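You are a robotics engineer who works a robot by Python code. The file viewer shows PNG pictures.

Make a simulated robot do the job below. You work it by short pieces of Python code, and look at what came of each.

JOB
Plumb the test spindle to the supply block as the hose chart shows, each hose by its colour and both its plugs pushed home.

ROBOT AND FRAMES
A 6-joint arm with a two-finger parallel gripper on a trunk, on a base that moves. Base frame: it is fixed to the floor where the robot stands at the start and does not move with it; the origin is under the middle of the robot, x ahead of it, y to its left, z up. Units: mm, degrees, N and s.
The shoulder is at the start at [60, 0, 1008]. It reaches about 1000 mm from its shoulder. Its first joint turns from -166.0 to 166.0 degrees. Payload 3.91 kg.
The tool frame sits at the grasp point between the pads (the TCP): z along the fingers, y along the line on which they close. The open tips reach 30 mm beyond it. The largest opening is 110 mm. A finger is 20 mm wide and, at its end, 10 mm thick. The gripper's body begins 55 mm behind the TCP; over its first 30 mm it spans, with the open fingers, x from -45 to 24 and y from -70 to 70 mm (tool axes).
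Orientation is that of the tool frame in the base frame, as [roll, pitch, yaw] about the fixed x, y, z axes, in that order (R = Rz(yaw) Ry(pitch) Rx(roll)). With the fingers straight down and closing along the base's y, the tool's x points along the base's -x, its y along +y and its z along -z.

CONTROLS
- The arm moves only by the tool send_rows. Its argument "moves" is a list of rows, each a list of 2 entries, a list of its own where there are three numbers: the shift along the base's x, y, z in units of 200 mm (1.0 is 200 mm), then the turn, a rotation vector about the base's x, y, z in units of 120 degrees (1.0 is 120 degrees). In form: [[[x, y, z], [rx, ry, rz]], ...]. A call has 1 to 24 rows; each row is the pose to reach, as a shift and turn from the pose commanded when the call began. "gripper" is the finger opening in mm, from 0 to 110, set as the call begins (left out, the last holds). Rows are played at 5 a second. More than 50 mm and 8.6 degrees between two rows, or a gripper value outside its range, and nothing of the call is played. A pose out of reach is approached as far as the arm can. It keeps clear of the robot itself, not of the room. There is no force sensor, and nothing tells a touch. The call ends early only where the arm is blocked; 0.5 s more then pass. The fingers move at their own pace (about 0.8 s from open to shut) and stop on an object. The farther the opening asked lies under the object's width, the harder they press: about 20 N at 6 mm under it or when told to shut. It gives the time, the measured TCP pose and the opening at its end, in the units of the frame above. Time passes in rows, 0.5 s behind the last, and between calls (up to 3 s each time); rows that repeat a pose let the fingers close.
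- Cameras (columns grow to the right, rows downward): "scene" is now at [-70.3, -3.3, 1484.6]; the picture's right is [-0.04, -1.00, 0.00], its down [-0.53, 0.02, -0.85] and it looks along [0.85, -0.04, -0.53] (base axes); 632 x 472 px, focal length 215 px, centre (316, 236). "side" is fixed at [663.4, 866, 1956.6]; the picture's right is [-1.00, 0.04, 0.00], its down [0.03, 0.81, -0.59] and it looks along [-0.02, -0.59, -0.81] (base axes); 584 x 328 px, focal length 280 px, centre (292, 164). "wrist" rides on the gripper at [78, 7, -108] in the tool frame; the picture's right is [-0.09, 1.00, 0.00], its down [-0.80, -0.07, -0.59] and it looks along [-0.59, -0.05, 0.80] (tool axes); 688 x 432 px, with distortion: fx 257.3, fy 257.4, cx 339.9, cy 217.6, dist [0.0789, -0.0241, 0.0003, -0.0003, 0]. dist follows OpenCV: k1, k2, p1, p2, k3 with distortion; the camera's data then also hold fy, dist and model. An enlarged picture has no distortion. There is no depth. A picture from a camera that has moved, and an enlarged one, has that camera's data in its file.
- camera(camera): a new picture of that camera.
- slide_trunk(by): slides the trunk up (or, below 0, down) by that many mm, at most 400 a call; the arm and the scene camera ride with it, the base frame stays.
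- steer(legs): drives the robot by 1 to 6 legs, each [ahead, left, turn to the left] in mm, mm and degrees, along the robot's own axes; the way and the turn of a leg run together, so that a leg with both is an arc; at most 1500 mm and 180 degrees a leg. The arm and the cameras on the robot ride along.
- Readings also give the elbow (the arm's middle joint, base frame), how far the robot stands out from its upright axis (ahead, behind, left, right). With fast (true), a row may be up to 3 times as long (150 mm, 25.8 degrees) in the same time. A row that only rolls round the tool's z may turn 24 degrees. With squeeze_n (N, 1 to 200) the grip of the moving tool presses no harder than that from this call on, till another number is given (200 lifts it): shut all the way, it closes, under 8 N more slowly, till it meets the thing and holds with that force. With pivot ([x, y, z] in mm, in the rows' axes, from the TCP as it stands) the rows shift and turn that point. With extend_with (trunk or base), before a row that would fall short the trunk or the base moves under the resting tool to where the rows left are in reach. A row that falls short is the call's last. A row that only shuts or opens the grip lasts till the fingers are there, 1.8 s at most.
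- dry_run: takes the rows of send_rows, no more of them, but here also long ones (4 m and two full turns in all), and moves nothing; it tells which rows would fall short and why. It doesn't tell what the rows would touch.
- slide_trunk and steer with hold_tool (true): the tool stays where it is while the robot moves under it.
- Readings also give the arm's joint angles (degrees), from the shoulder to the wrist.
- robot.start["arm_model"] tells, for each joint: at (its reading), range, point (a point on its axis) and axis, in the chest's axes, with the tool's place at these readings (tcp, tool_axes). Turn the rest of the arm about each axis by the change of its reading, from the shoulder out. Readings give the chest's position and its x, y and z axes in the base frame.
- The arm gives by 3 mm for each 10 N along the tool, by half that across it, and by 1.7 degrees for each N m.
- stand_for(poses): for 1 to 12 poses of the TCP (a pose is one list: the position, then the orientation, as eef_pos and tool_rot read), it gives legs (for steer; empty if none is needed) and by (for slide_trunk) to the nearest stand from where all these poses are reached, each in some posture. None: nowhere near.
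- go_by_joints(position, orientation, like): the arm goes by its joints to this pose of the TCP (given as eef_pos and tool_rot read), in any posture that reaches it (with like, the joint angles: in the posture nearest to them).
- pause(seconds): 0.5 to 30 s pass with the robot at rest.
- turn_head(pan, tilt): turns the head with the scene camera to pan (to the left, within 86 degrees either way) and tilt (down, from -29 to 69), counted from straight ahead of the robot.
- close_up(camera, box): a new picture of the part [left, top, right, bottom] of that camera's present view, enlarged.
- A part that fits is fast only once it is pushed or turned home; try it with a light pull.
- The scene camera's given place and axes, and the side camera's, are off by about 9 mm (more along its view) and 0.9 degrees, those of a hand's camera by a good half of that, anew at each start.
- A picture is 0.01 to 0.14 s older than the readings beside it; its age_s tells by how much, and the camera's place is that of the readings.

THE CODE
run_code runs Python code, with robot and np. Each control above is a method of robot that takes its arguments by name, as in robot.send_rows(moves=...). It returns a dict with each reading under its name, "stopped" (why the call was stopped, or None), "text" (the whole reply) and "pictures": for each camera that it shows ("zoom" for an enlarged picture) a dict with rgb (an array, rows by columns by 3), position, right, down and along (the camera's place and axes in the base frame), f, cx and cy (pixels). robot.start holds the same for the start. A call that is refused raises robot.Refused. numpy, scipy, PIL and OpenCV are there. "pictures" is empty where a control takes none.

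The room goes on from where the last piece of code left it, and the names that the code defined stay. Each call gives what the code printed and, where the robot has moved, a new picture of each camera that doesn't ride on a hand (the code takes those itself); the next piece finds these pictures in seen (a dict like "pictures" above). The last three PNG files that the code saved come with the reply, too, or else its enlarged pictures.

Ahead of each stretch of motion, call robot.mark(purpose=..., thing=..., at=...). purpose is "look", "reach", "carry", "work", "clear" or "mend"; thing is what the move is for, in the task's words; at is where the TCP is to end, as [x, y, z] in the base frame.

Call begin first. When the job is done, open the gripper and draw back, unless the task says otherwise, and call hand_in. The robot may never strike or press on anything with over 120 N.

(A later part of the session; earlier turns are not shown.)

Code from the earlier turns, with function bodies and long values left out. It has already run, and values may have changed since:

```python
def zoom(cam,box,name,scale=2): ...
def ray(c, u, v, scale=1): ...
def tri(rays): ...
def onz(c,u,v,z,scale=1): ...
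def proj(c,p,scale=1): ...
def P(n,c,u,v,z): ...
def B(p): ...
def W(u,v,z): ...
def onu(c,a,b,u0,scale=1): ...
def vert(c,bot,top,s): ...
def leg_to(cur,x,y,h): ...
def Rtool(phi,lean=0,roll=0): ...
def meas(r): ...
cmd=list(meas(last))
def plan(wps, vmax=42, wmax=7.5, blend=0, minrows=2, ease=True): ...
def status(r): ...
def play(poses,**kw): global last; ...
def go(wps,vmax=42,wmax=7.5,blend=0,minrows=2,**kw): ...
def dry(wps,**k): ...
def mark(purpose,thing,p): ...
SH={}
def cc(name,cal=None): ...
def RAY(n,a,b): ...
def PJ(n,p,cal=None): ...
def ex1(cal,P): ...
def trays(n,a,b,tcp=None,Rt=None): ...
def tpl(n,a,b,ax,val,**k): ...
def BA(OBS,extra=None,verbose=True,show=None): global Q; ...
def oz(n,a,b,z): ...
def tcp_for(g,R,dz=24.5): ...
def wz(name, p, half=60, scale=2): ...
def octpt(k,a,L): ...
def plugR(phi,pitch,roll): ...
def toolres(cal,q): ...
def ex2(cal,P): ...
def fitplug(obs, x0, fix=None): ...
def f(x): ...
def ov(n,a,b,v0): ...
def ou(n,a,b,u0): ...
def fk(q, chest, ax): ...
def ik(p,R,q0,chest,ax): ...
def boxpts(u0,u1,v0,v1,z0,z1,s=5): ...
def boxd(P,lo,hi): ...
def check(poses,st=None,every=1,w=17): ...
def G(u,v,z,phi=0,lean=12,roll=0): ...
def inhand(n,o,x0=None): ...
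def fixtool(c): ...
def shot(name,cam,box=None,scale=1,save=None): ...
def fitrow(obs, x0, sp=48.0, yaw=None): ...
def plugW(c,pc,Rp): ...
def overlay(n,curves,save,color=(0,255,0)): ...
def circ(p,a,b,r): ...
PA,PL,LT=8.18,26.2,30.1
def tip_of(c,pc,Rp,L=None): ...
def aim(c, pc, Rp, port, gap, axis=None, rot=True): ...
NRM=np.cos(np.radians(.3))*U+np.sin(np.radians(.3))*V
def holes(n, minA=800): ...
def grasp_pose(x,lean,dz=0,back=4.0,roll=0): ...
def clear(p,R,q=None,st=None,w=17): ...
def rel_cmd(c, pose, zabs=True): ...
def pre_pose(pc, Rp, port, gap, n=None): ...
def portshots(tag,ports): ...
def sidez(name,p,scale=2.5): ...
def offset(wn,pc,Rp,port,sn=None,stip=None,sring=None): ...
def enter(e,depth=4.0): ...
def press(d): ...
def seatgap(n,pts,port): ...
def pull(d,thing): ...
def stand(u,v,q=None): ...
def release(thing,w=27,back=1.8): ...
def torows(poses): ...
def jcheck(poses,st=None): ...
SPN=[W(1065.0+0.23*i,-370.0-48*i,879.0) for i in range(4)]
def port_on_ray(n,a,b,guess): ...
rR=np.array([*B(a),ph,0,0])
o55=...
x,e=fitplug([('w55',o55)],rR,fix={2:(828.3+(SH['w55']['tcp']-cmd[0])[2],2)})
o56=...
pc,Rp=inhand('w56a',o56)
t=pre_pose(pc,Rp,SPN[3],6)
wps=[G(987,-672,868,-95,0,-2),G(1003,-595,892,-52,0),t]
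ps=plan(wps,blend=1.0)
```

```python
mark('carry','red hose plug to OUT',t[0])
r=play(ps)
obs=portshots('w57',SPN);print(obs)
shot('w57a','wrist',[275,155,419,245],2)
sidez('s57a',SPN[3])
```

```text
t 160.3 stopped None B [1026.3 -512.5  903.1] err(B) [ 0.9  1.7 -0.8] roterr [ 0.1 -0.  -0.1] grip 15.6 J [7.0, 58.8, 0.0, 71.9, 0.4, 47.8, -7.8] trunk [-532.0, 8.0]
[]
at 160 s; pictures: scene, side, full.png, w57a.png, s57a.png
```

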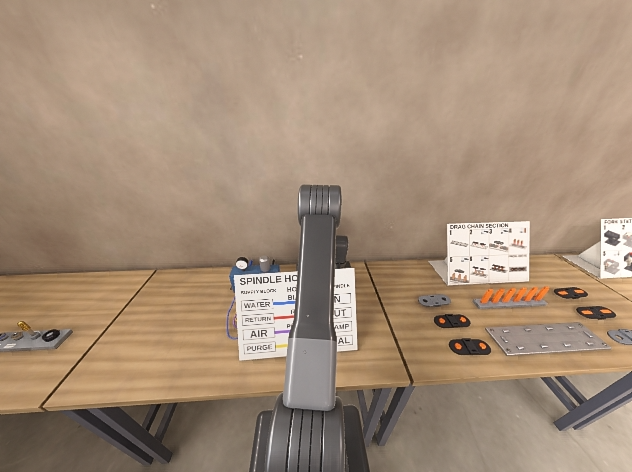

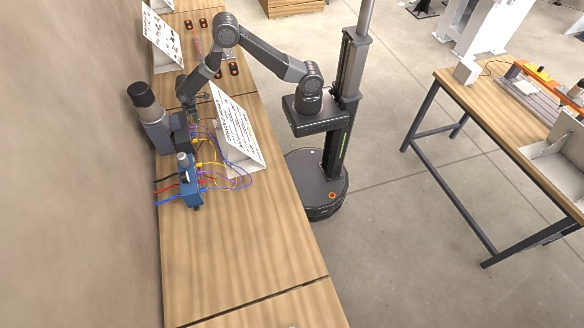

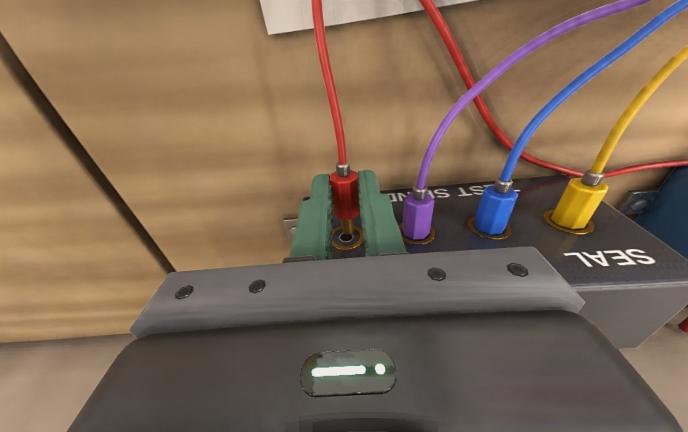

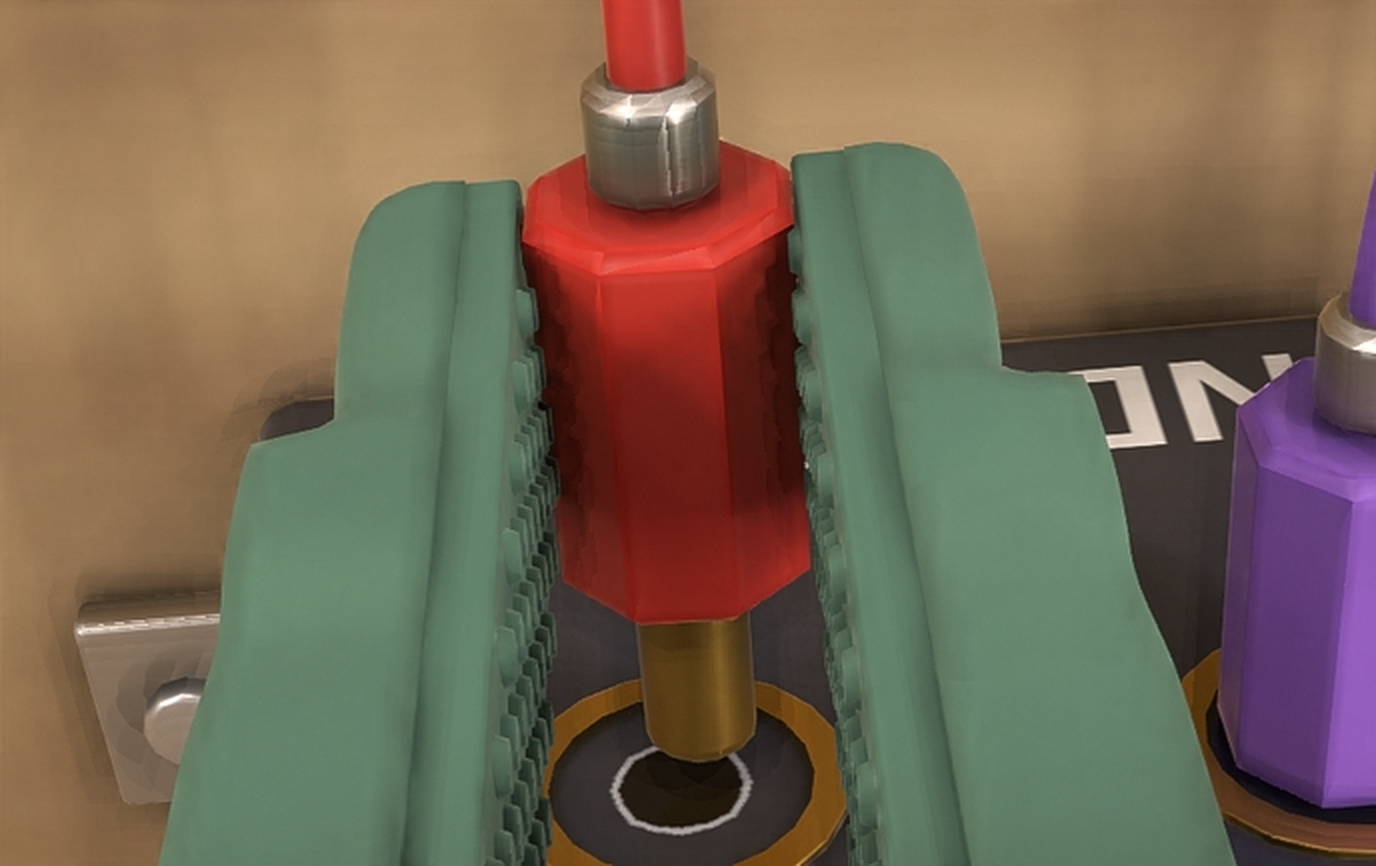

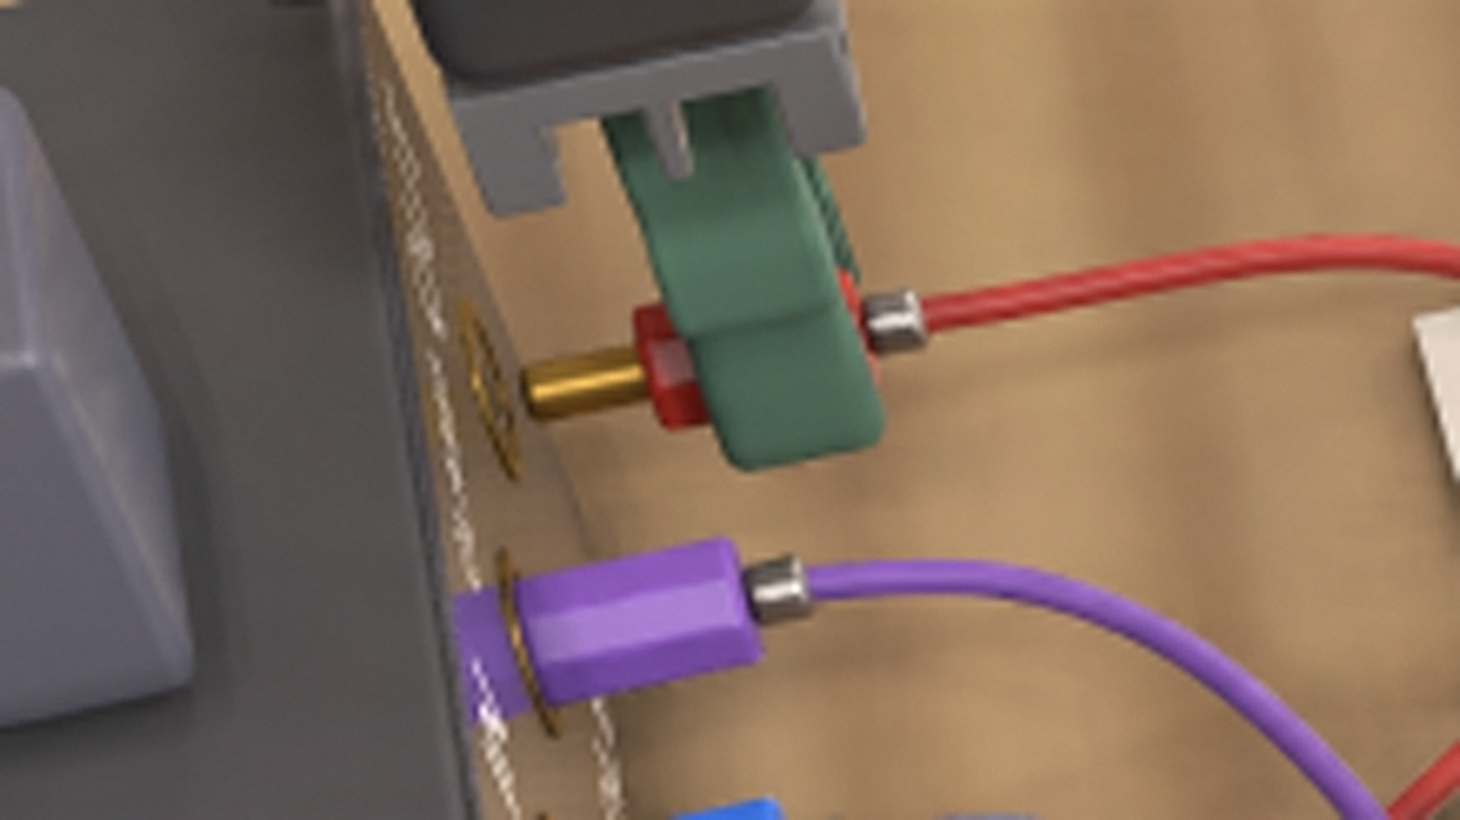

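```python
o57=dict(rtl=(600,277),rtr=(717,269),ftl=(638,622),ftr=(738,617),ful=(563,579),fur=(809,568),rul=(523,240),rur=(793,222))
try:
    pc2,Rp2=inhand('w57a',o57)
except Exception as e:
    print(e); o57.pop('rur'); pc2,Rp2=inhand('w57a',o57)
P=port_on_ray('w57a',682,789,SPN[3]);print(np.round(B(P),2),np.round(B(SPN[3]),2))
print('tcp at shot',np.round(B(SH['w57a']['tcp']),2),'cmd',np.round(B(cmd[0]),2))
e0,e1=offset('w57a',pc2,Rp2,P,'s57a',(524,393),(490,389))
tip,ax=tip_of(SH['w57a'],pc2,Rp2);print(PJ('w57a',tip))
shot('w57b','wrist',[290,178,405,250],2)
print('tcp now',np.round(B(SH['w57b']['tcp']),2))
```

```text
centre [-3.51, 0.08, 25.14] angles [1.92, 0.68, -1.22] axis [-0.999, -0.012, 0.034] rms 1.13
[1065.8 -515.1  879.1] [1065.7 -514.   879. ]
tcp at shot [1026.1 -513.4  904.2] cmd [1025.4 -514.2  903.9]
wrist only: tip-port [-5.42, 1.78, -0.16] axis [1.0, -0.005, -0.009]
side: depth shift 0.6 res [2.  1.3] tip-port [-5.03, 1.77, -0.61]
[701.2 730.2]
tcp now [1026.1 -513.4  904.2]
at 160 s; pictures: w57b.png
```

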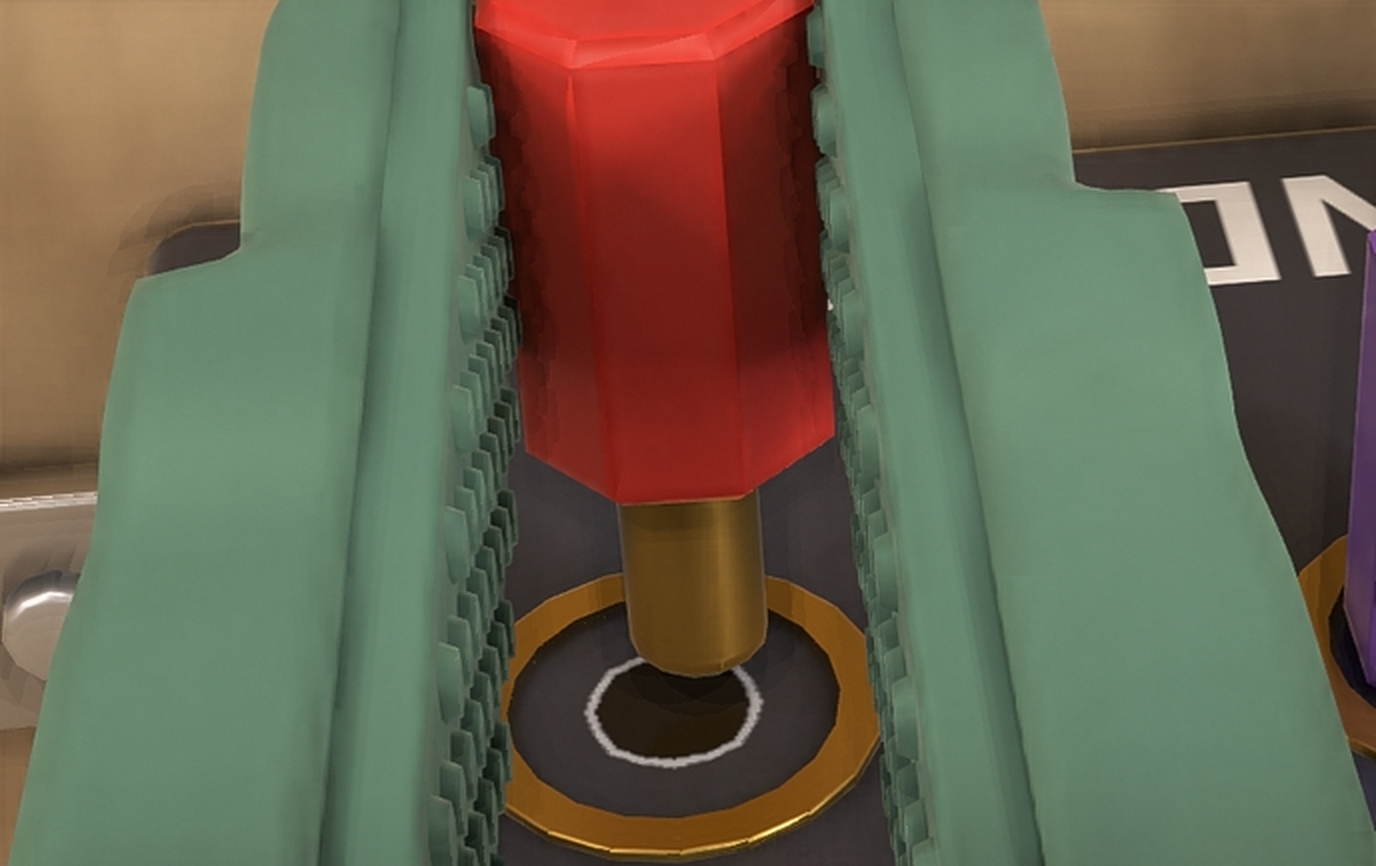

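```python
e=(e0+e1)/2
mark('work','red hose plug into OUT',cmd[0]-e+NRM*20)
enter(e)
shot('w58','wrist',[290,178,405,250],2)
sidez('s58',SPN[3])
print('tcp now',np.round(B(SH['w58']['tcp']),2),np.round(B(cmd[0]),2))
```

```text
t 161.6 stopped None B [1034.8 -515.   903.3] err(B) [ 0.1  1.  -0.9] roterr [0.1 0.1 0.1] grip 15.8 J [7.0, 59.7, 0.0, 69.7, 0.4, 49.2, -7.9] trunk [-532.0, 8.0]
tcp now [1036.2 -514.8  904.8] [1034.7 -516.   904.2]
at 162 s; pictures: scene, side, w58.png, s58.png
```

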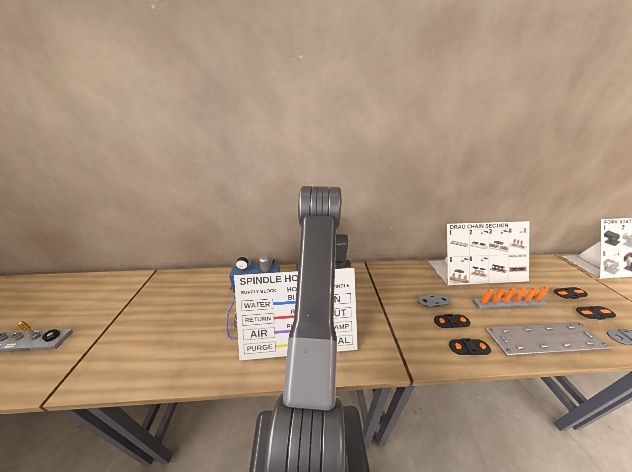

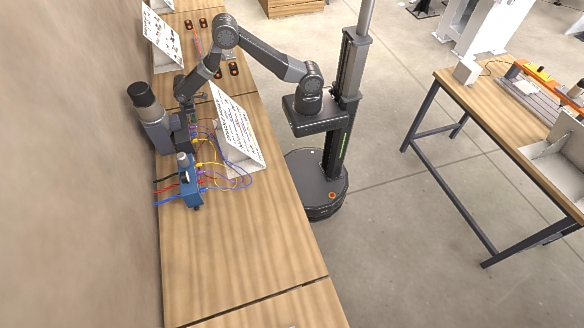

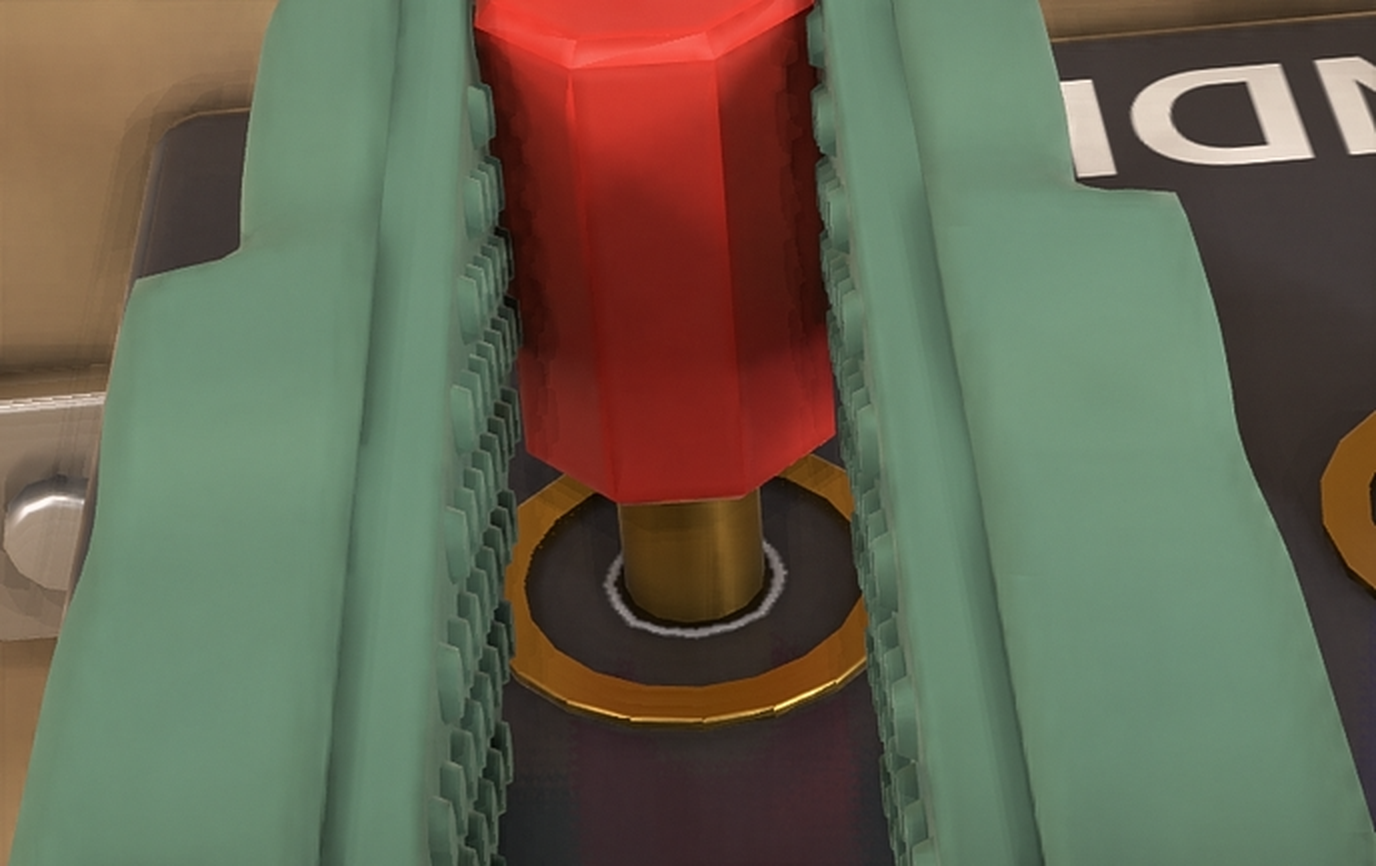

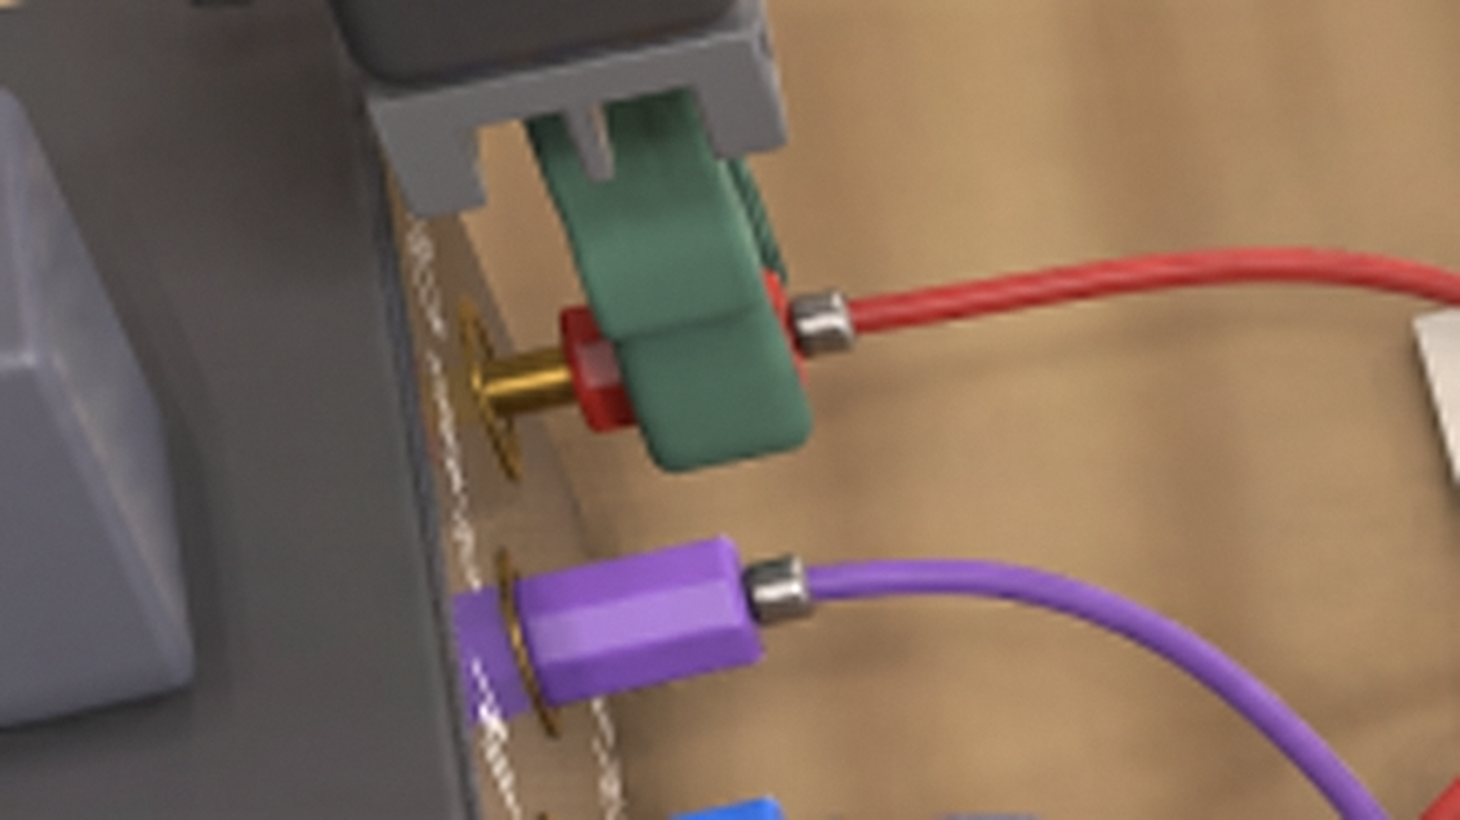

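```python
press(16)
shot('w59','wrist',[275,155,419,245],2)
sidez('s59',SPN[3])
print('tcp now',np.round(B(SH['w59']['tcp']),2),np.round(B(cmd[0]),2))
```

```text
t 162.7 stopped None B [1047.  -514.6  905.2] err(B) [-3.6  1.3  1. ] roterr [ 0.1  0.7 -0.1] grip 15.8 J [6.9, 61.0, 0.0, 66.4, 0.3, 51.7, -7.6] trunk [-532.0, 8.0]
tcp now [1046.5 -515.7  904.6] [1050.7 -515.9  904.2]
at 163 s; pictures: scene, side, w59.png, s59.png
```

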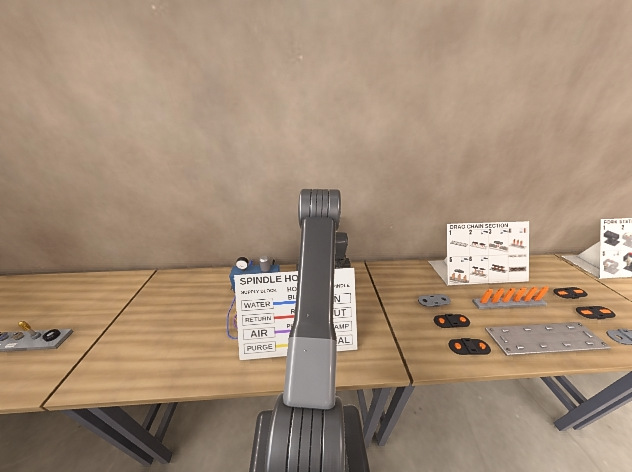

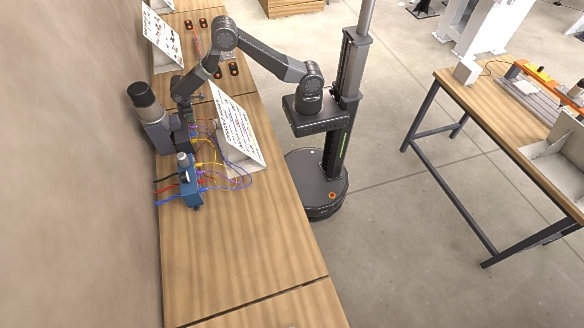

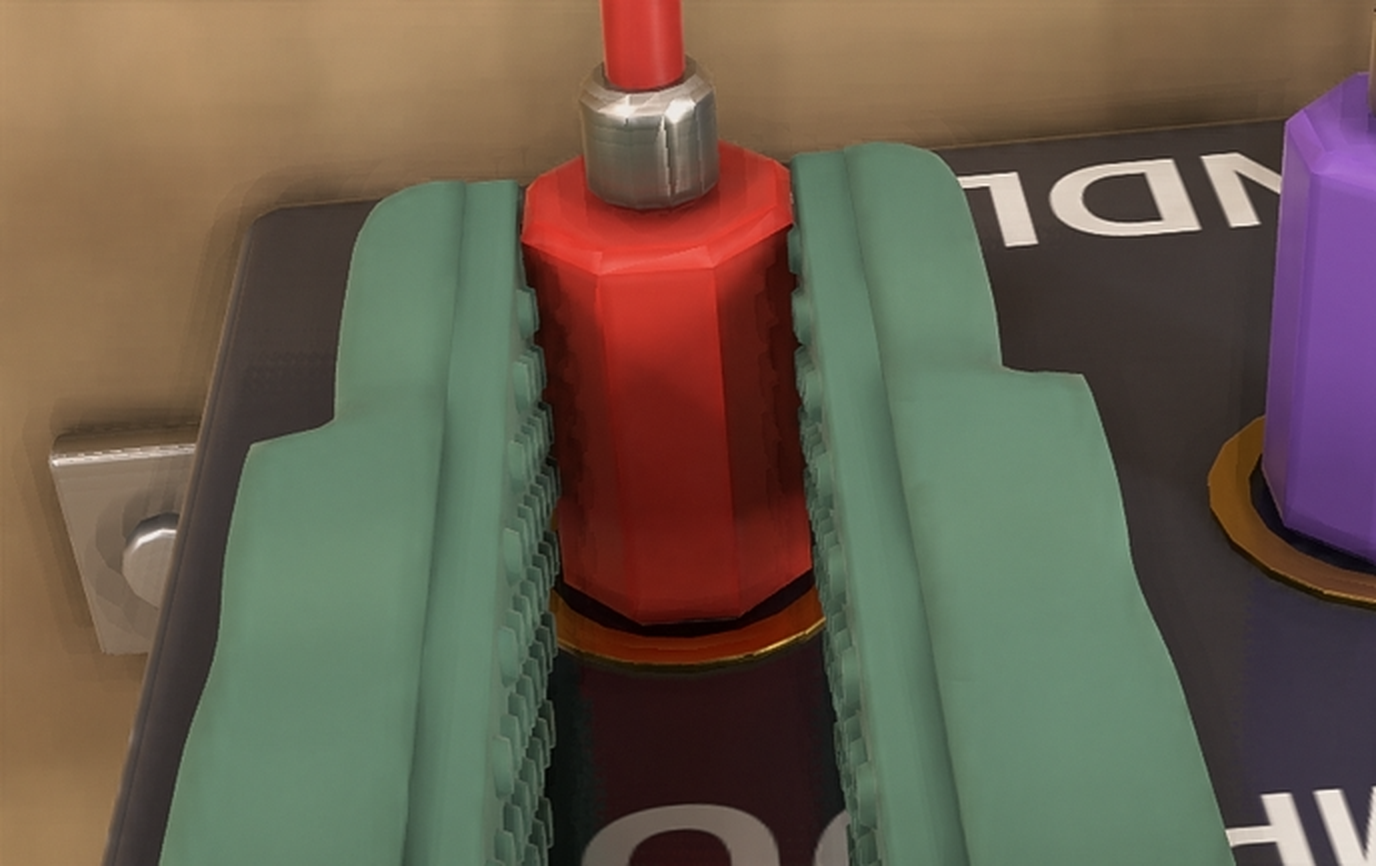

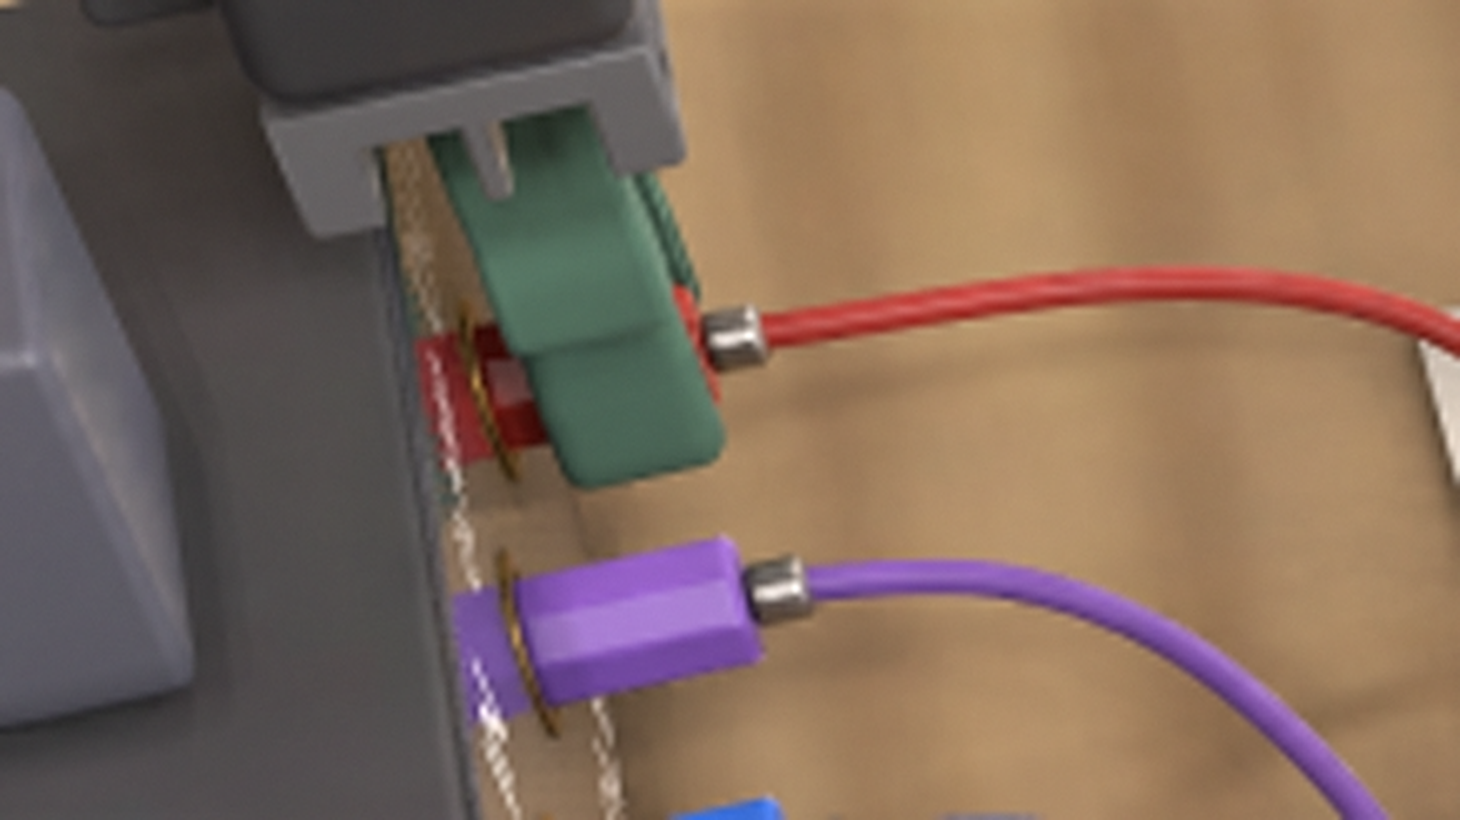

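```python
pull(6.3,'red hose plug in OUT')
shot('w60','wrist',[275,155,419,245],2)
sidez('s60',SPN[3])
print('tcp now',np.round(B(SH['w60']['tcp']),2),np.round(B(cmd[0]),2))
```

```text
t 163.6 stopped None B [1046.6 -514.6  904.9] err(B) [2.3 1.3 0.7] roterr [-0.1  0.2 -0. ] grip 15.8 J [6.9, 60.6, 0.0, 67.4, 0.3, 50.5, -7.6] trunk [-532.0, 8.0]
tcp now [1045.4 -516.1  905.1] [1044.3 -515.9  904.2]
at 164 s; pictures: scene, side, w60.png, s60.png
```

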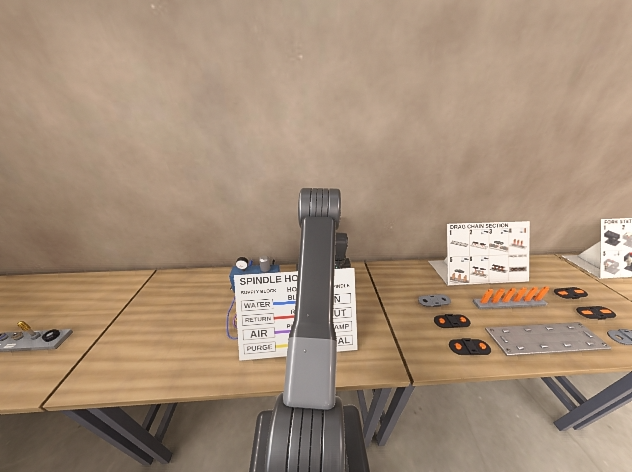

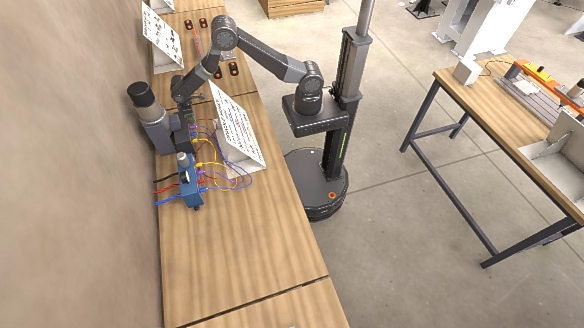

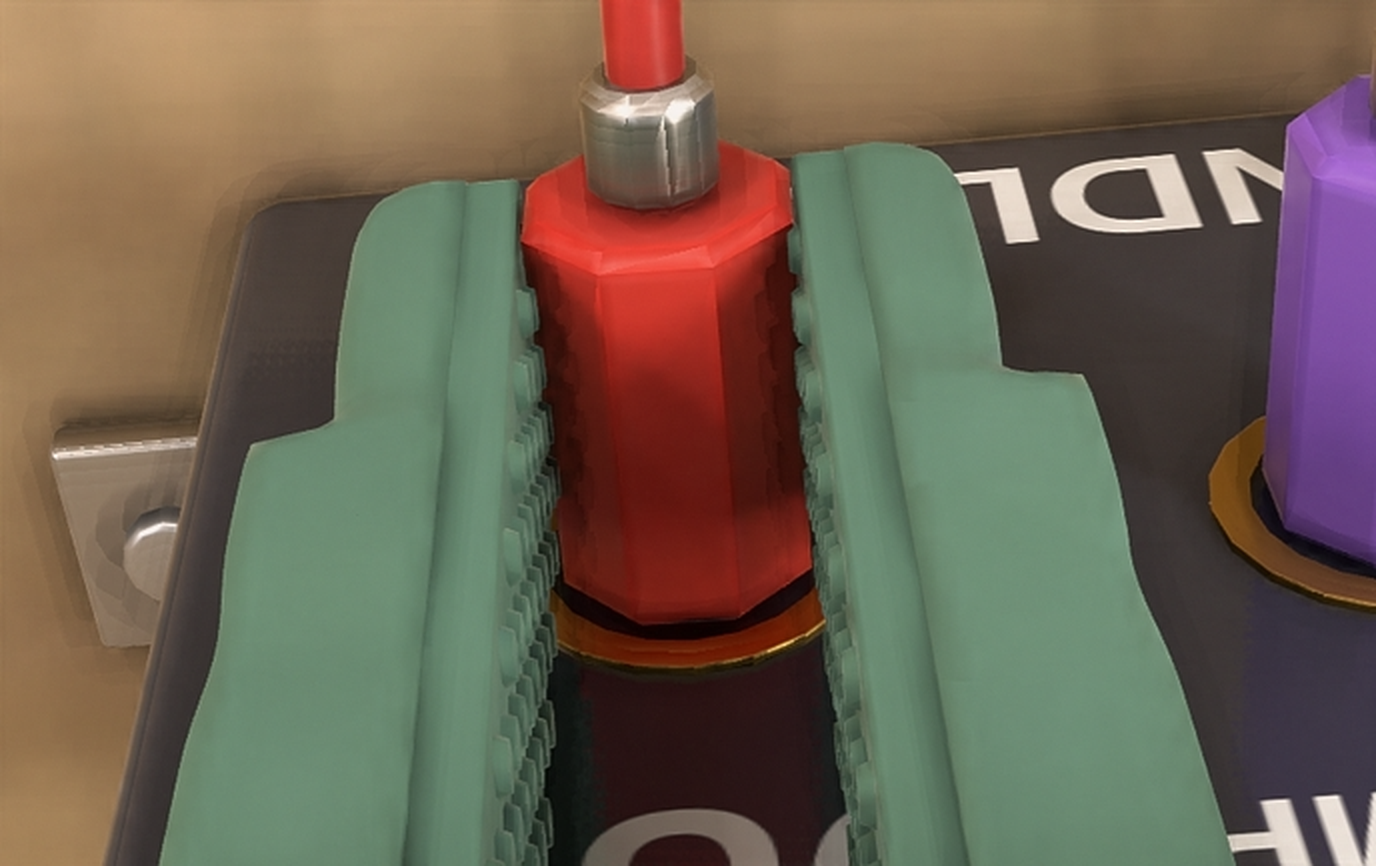

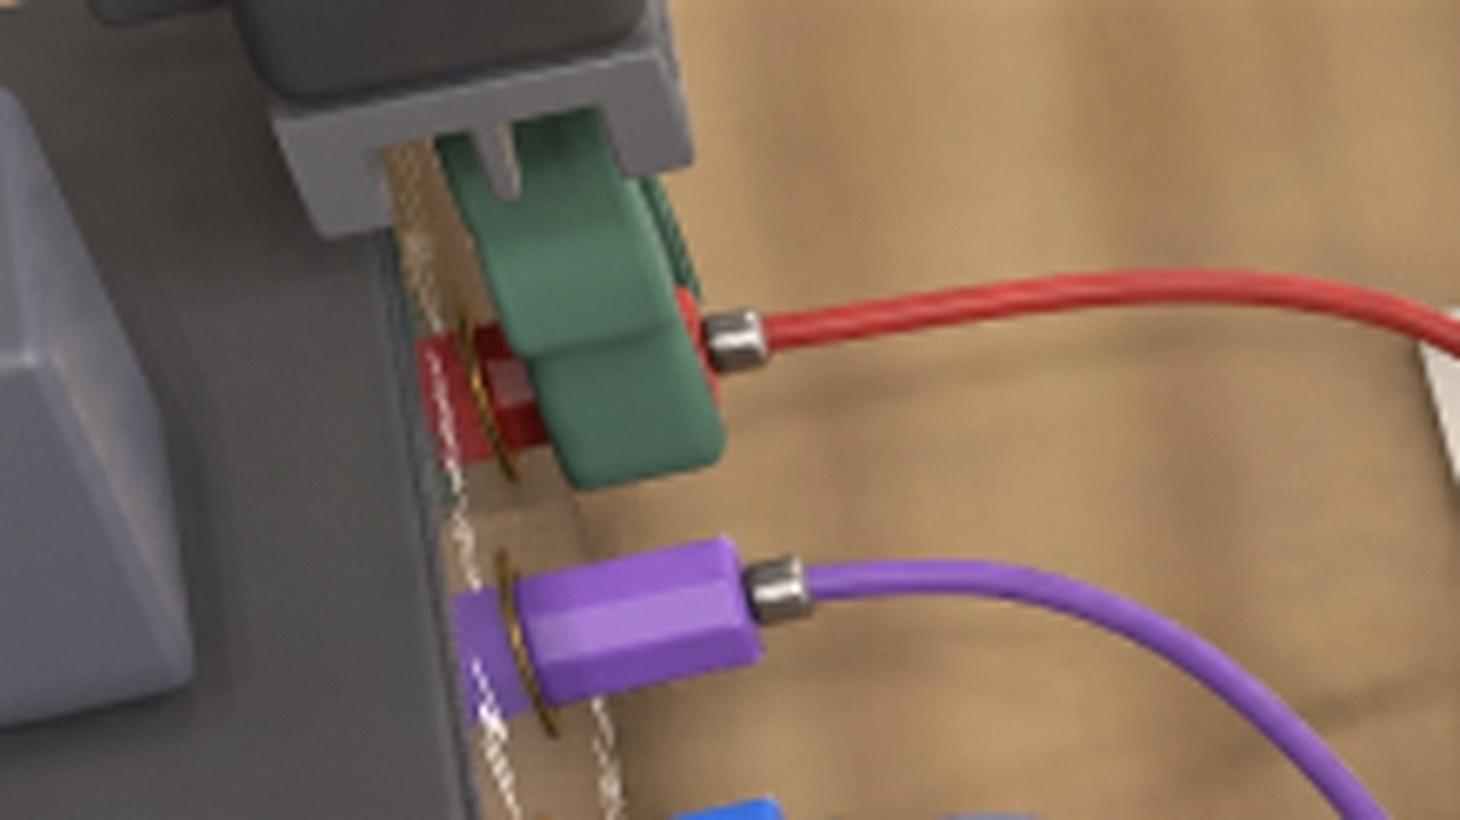

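```python
sv=[cmd[0].copy(),cmd[1].copy()]
cmd[0]=cmd[0]+NRM*1.8
R=cmd[1]
for end in ([1020,-516,1060],[1010,-516,1120],[1000,-516,1180]):
    wps=[(W(1042,-516,945),R),(W(1025,-516,1010),R),(W(*end),R)]
    ps=plan(wps,blend=0.8)
    check(ps,w=24)
cmd[:]=sv
```

```text
6 rows; worst {'chart': ('cam', 18.5, 2), 'blk': ('fing', 10.0, 0)} end {'chart': ('cam', 71.3), 'blk': ('fing', 85.6)} J [ 7.3 44.7  0.  69.2  0.2 64.5 -8. ]
8 rows; worst {'chart': ('cam', 16.2, 2), 'blk': ('fing', 10.0, 0)} end {'chart': ('fing', 92.6), 'blk': ('box', 97.9)} J [ 7.4 39.7  0.  67.4  0.2 71.3 -8.1]
9 rows; worst {'chart': ('cam', 18.8, 2), 'blk': ('fing', 10.0, 0)} end {'chart': ('fing', 103.2), 'blk': ('box', 118.4)} J [ 7.6 35.5  0.  64.1  0.2 78.8 -8.2]
at 164 s; pictures: none, as the robot has not moved
```

```python
sv=[cmd[0].copy(),cmd[1].copy()]
cmd[0]=cmd[0]+NRM*1.8
R=cmd[1]
wps=[(W(1042,-516,945),R),(W(1038,-516,1040),R),(W(1000,-516,1160),R)]
ps=plan(wps,blend=0.6)
check(ps,w=24)
for p,RR in ps: print(np.round(B(p)),clear(p,RR,w=24)[2])
cmd[:]=sv
```

```text
9 rows; worst {'chart': ('cam', 23.5, 2), 'blk': ('fing', 10.0, 0)} end {'chart': ('fing', 92.6), 'blk': ('box', 111.4)} J [ 7.6 36.4  0.  66.   0.2 76.  -8.2]
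[1045. -516.  914.] {'chart': ('cam', 49.3), 'blk': ('fing', 10.0)}
[1043. -516.  942.] {'chart': ('cam', 33.3), 'blk': ('fing', 12.5)}
[1041. -516.  979.] {'chart': ('cam', 23.5), 'blk': ('fing', 23.3)}
[1039. -516. 1016.] {'chart': ('cam', 44.6), 'blk': ('fing', 56.4)}
[1033. -516. 1053.] {'chart': ('cam', 69.4), 'blk': ('fing', 71.7)}
[1023. -516. 1089.] {'chart': ('cam', 99.7), 'blk': ('box', 86.4)}
[1011. -516. 1124.] {'chart': ('fing', 94.1), 'blk': ('box', 96.8)}
[1003. -516. 1151.] {'chart': ('fing', 91.6), 'blk': ('box', 106.7)}
[1000. -516. 1160.] {'chart': ('fing', 92.6), 'blk': ('box', 111.4)}
at 164 s; pictures: none, as the robot has not moved
```

```python
mark('clear','red hose plug in OUT',W(1000,-516,1160))
play([(cmd[0]+NRM*1.8,cmd[1])]*2,gripper=26)
R=cmd[1]
wps=[(W(1043,-516,945),R),(W(1039,-516,1040),R),(W(1000,-516,1160),R)]
ps=plan(wps,blend=0.6)
play(ps[:3]+ps[3:])
shot('w61','wrist',None,2)
shot('s61a','side',[178,118,238,152],2.5)
shot('s61b','side',[182,160,242,200],2.5)
```

```text
t 164.5 stopped None B [1046.8 -513.1  905. ] err(B) [0.7 2.8 0.8] roterr [ 0.1 -0.  -0.1] grip 25.7 J [6.9, 60.7, 0.0, 67.3, 0.4, 50.4, -7.7] trunk [-532.0, 8.0]
t 166.8 stopped None B [1002.4 -515.4 1159.5] err(B) [ 2.4  0.6 -0.5] roterr [ 0.1 -0.1 -0.1] grip 25.7 J [7.5, 36.8, 0.0, 65.5, 0.3, 76.0, -8.2] trunk [-532.0, 8.0]
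at 167 s; pictures: scene, side, w61.png, s61a.png, s61b.png
```

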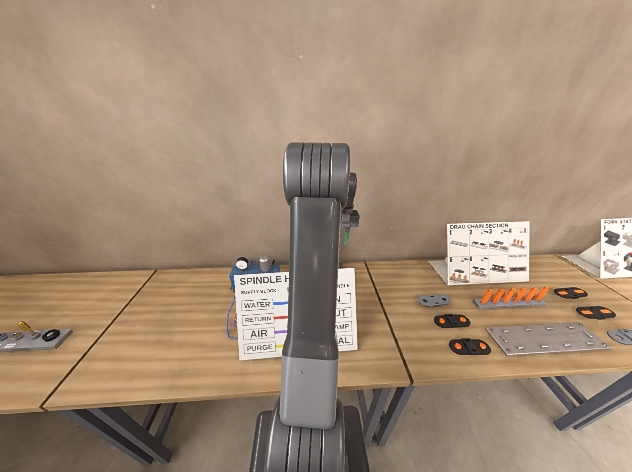

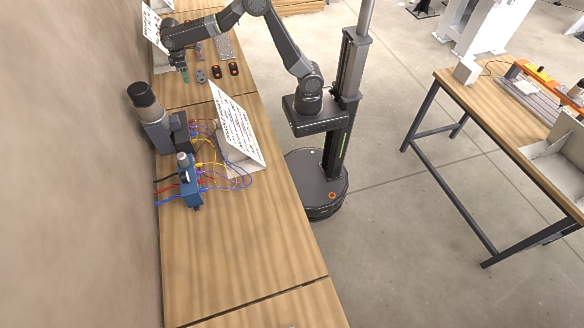

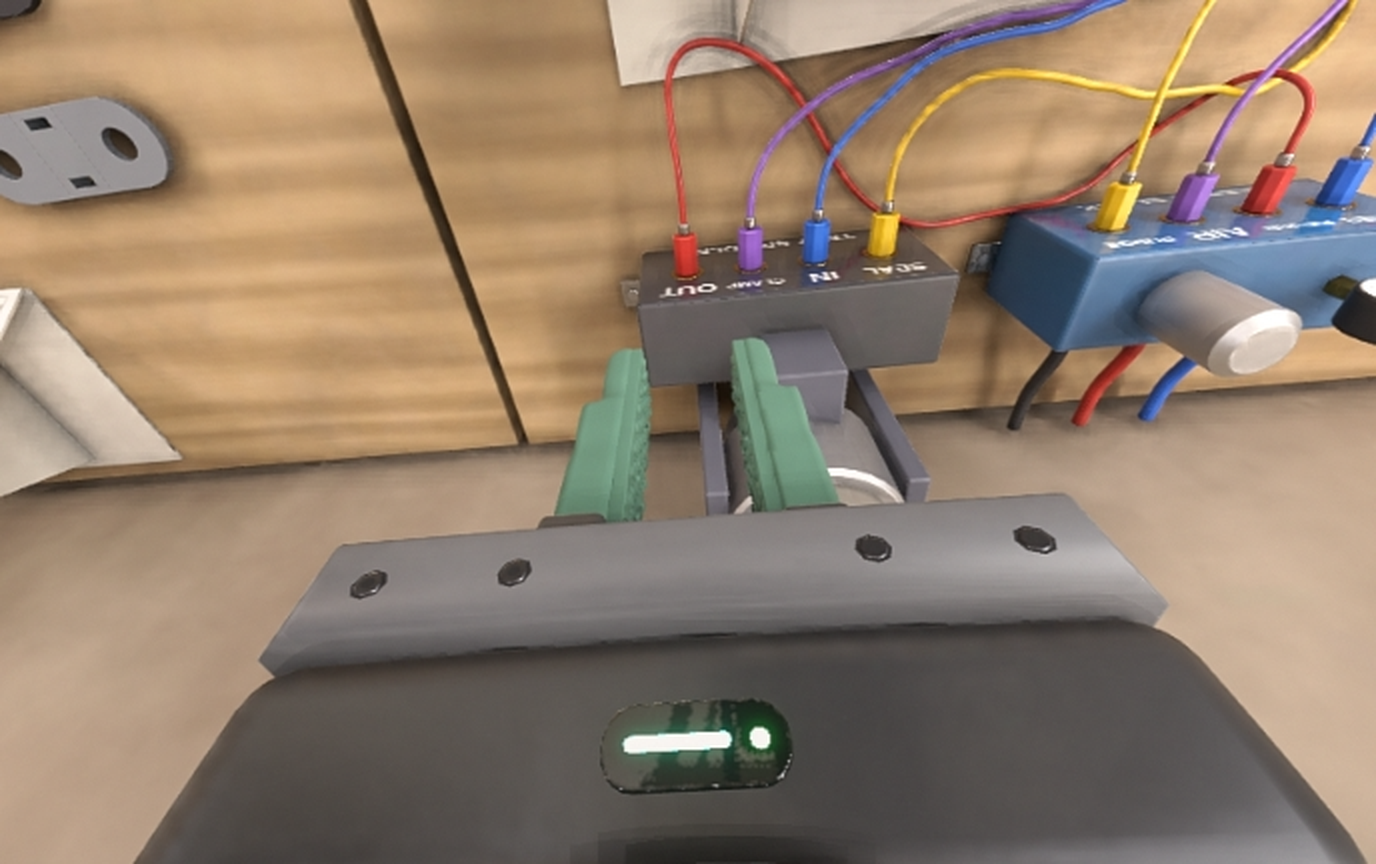

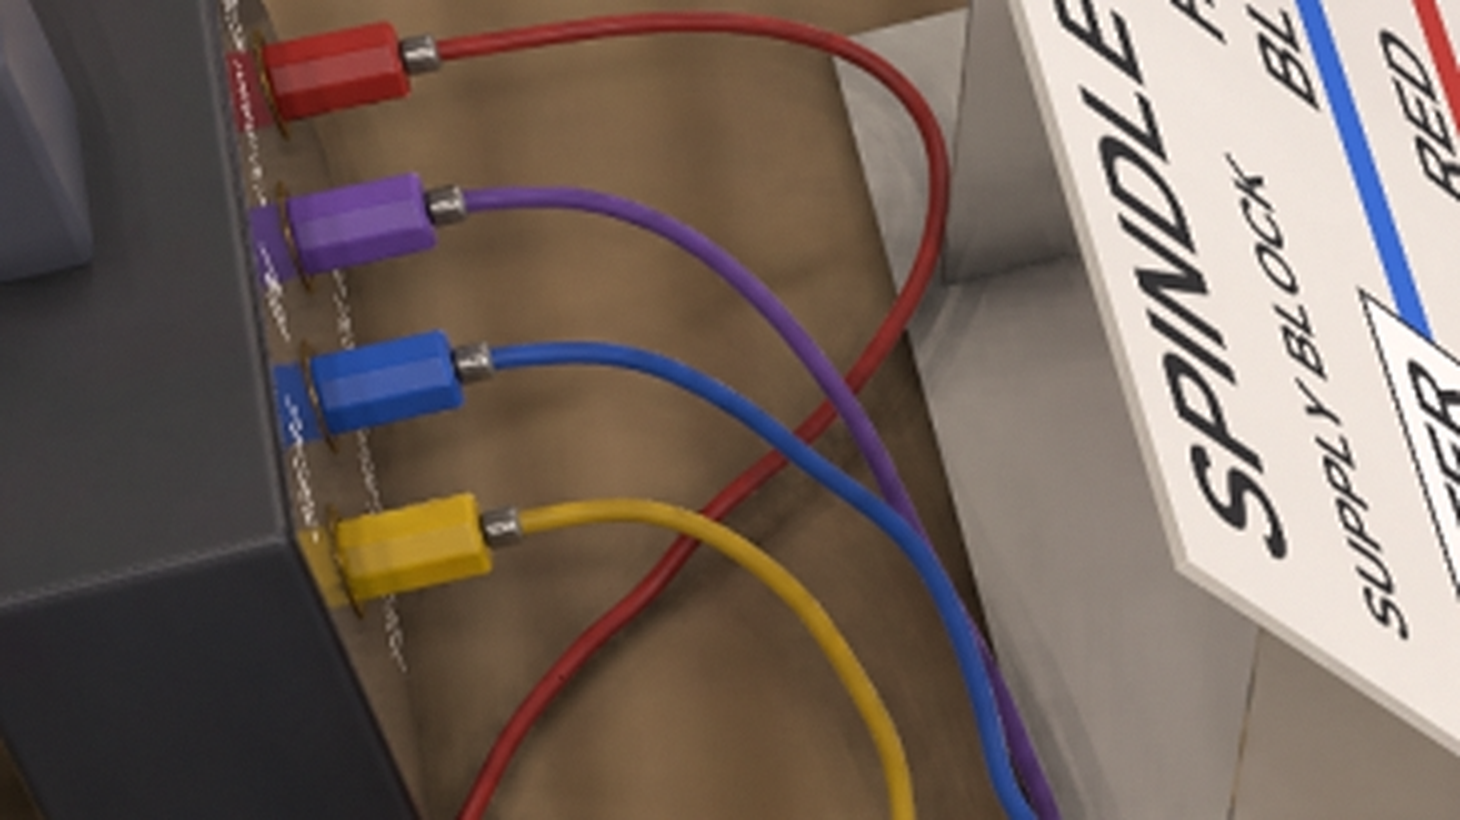

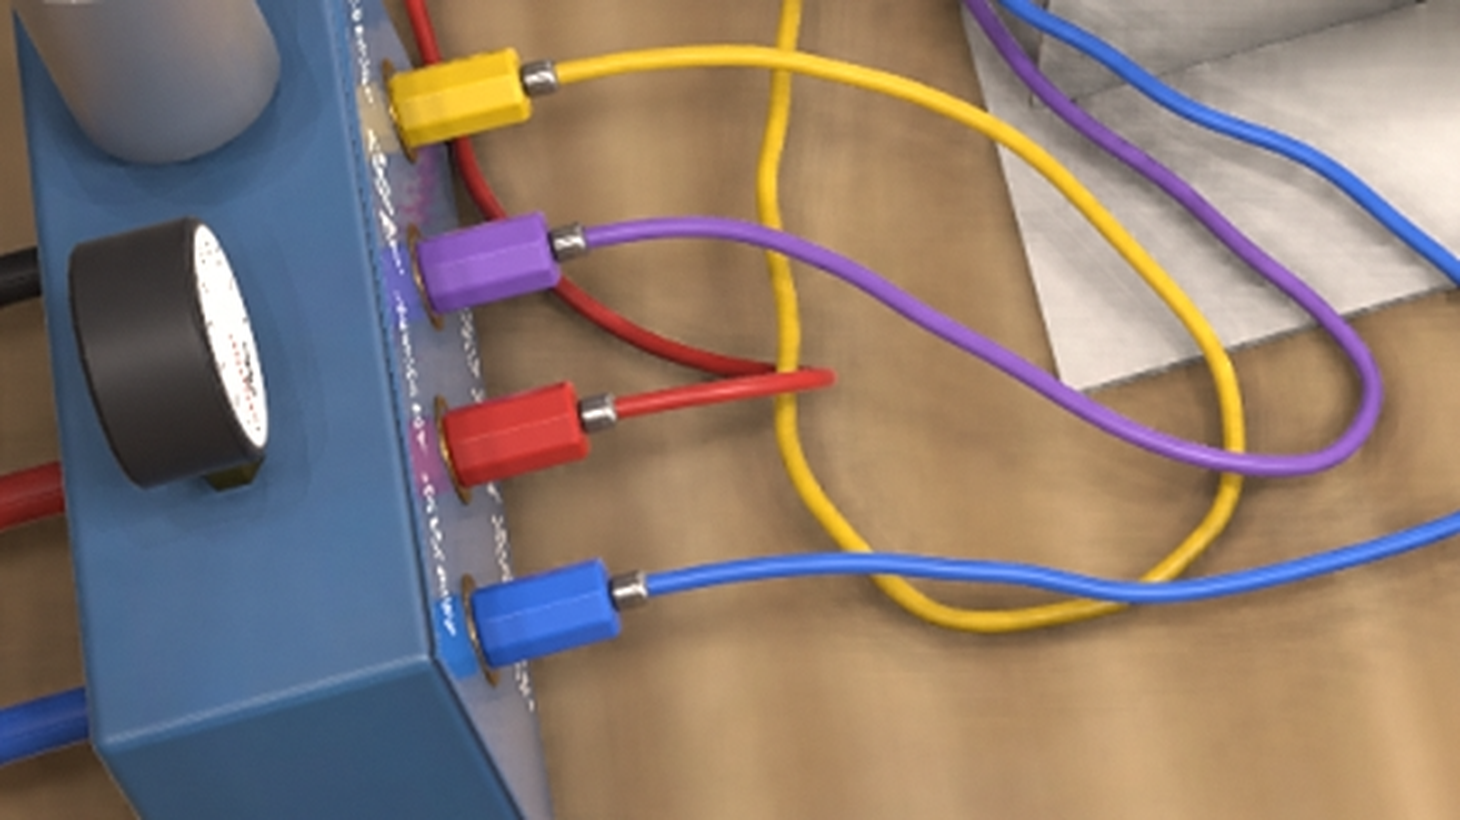

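```python
from PIL import Image
a=robot.close_up(camera='wrist',box=[315,90,485,170])['pictures']['zoom']['rgb']
b=robot.close_up(camera='wrist',box=[528,60,688,150])['pictures']['zoom']['rgb']
c=robot.close_up(camera='side',box=[190,75,290,180])['pictures']['zoom']['rgb']
for n,x,rot in (('fa',a,180),('fb',b,180),('fc',c,-90)):
    im=Image.fromarray(np.asarray(x).astype('uint8')).rotate(rot,expand=True)
    im=im.resize((im.width*2,im.height*2),Image.LANCZOS);im.save(n+'.png')
```

```text
at 167 s; pictures: fa.png, fb.png, fc.png
```

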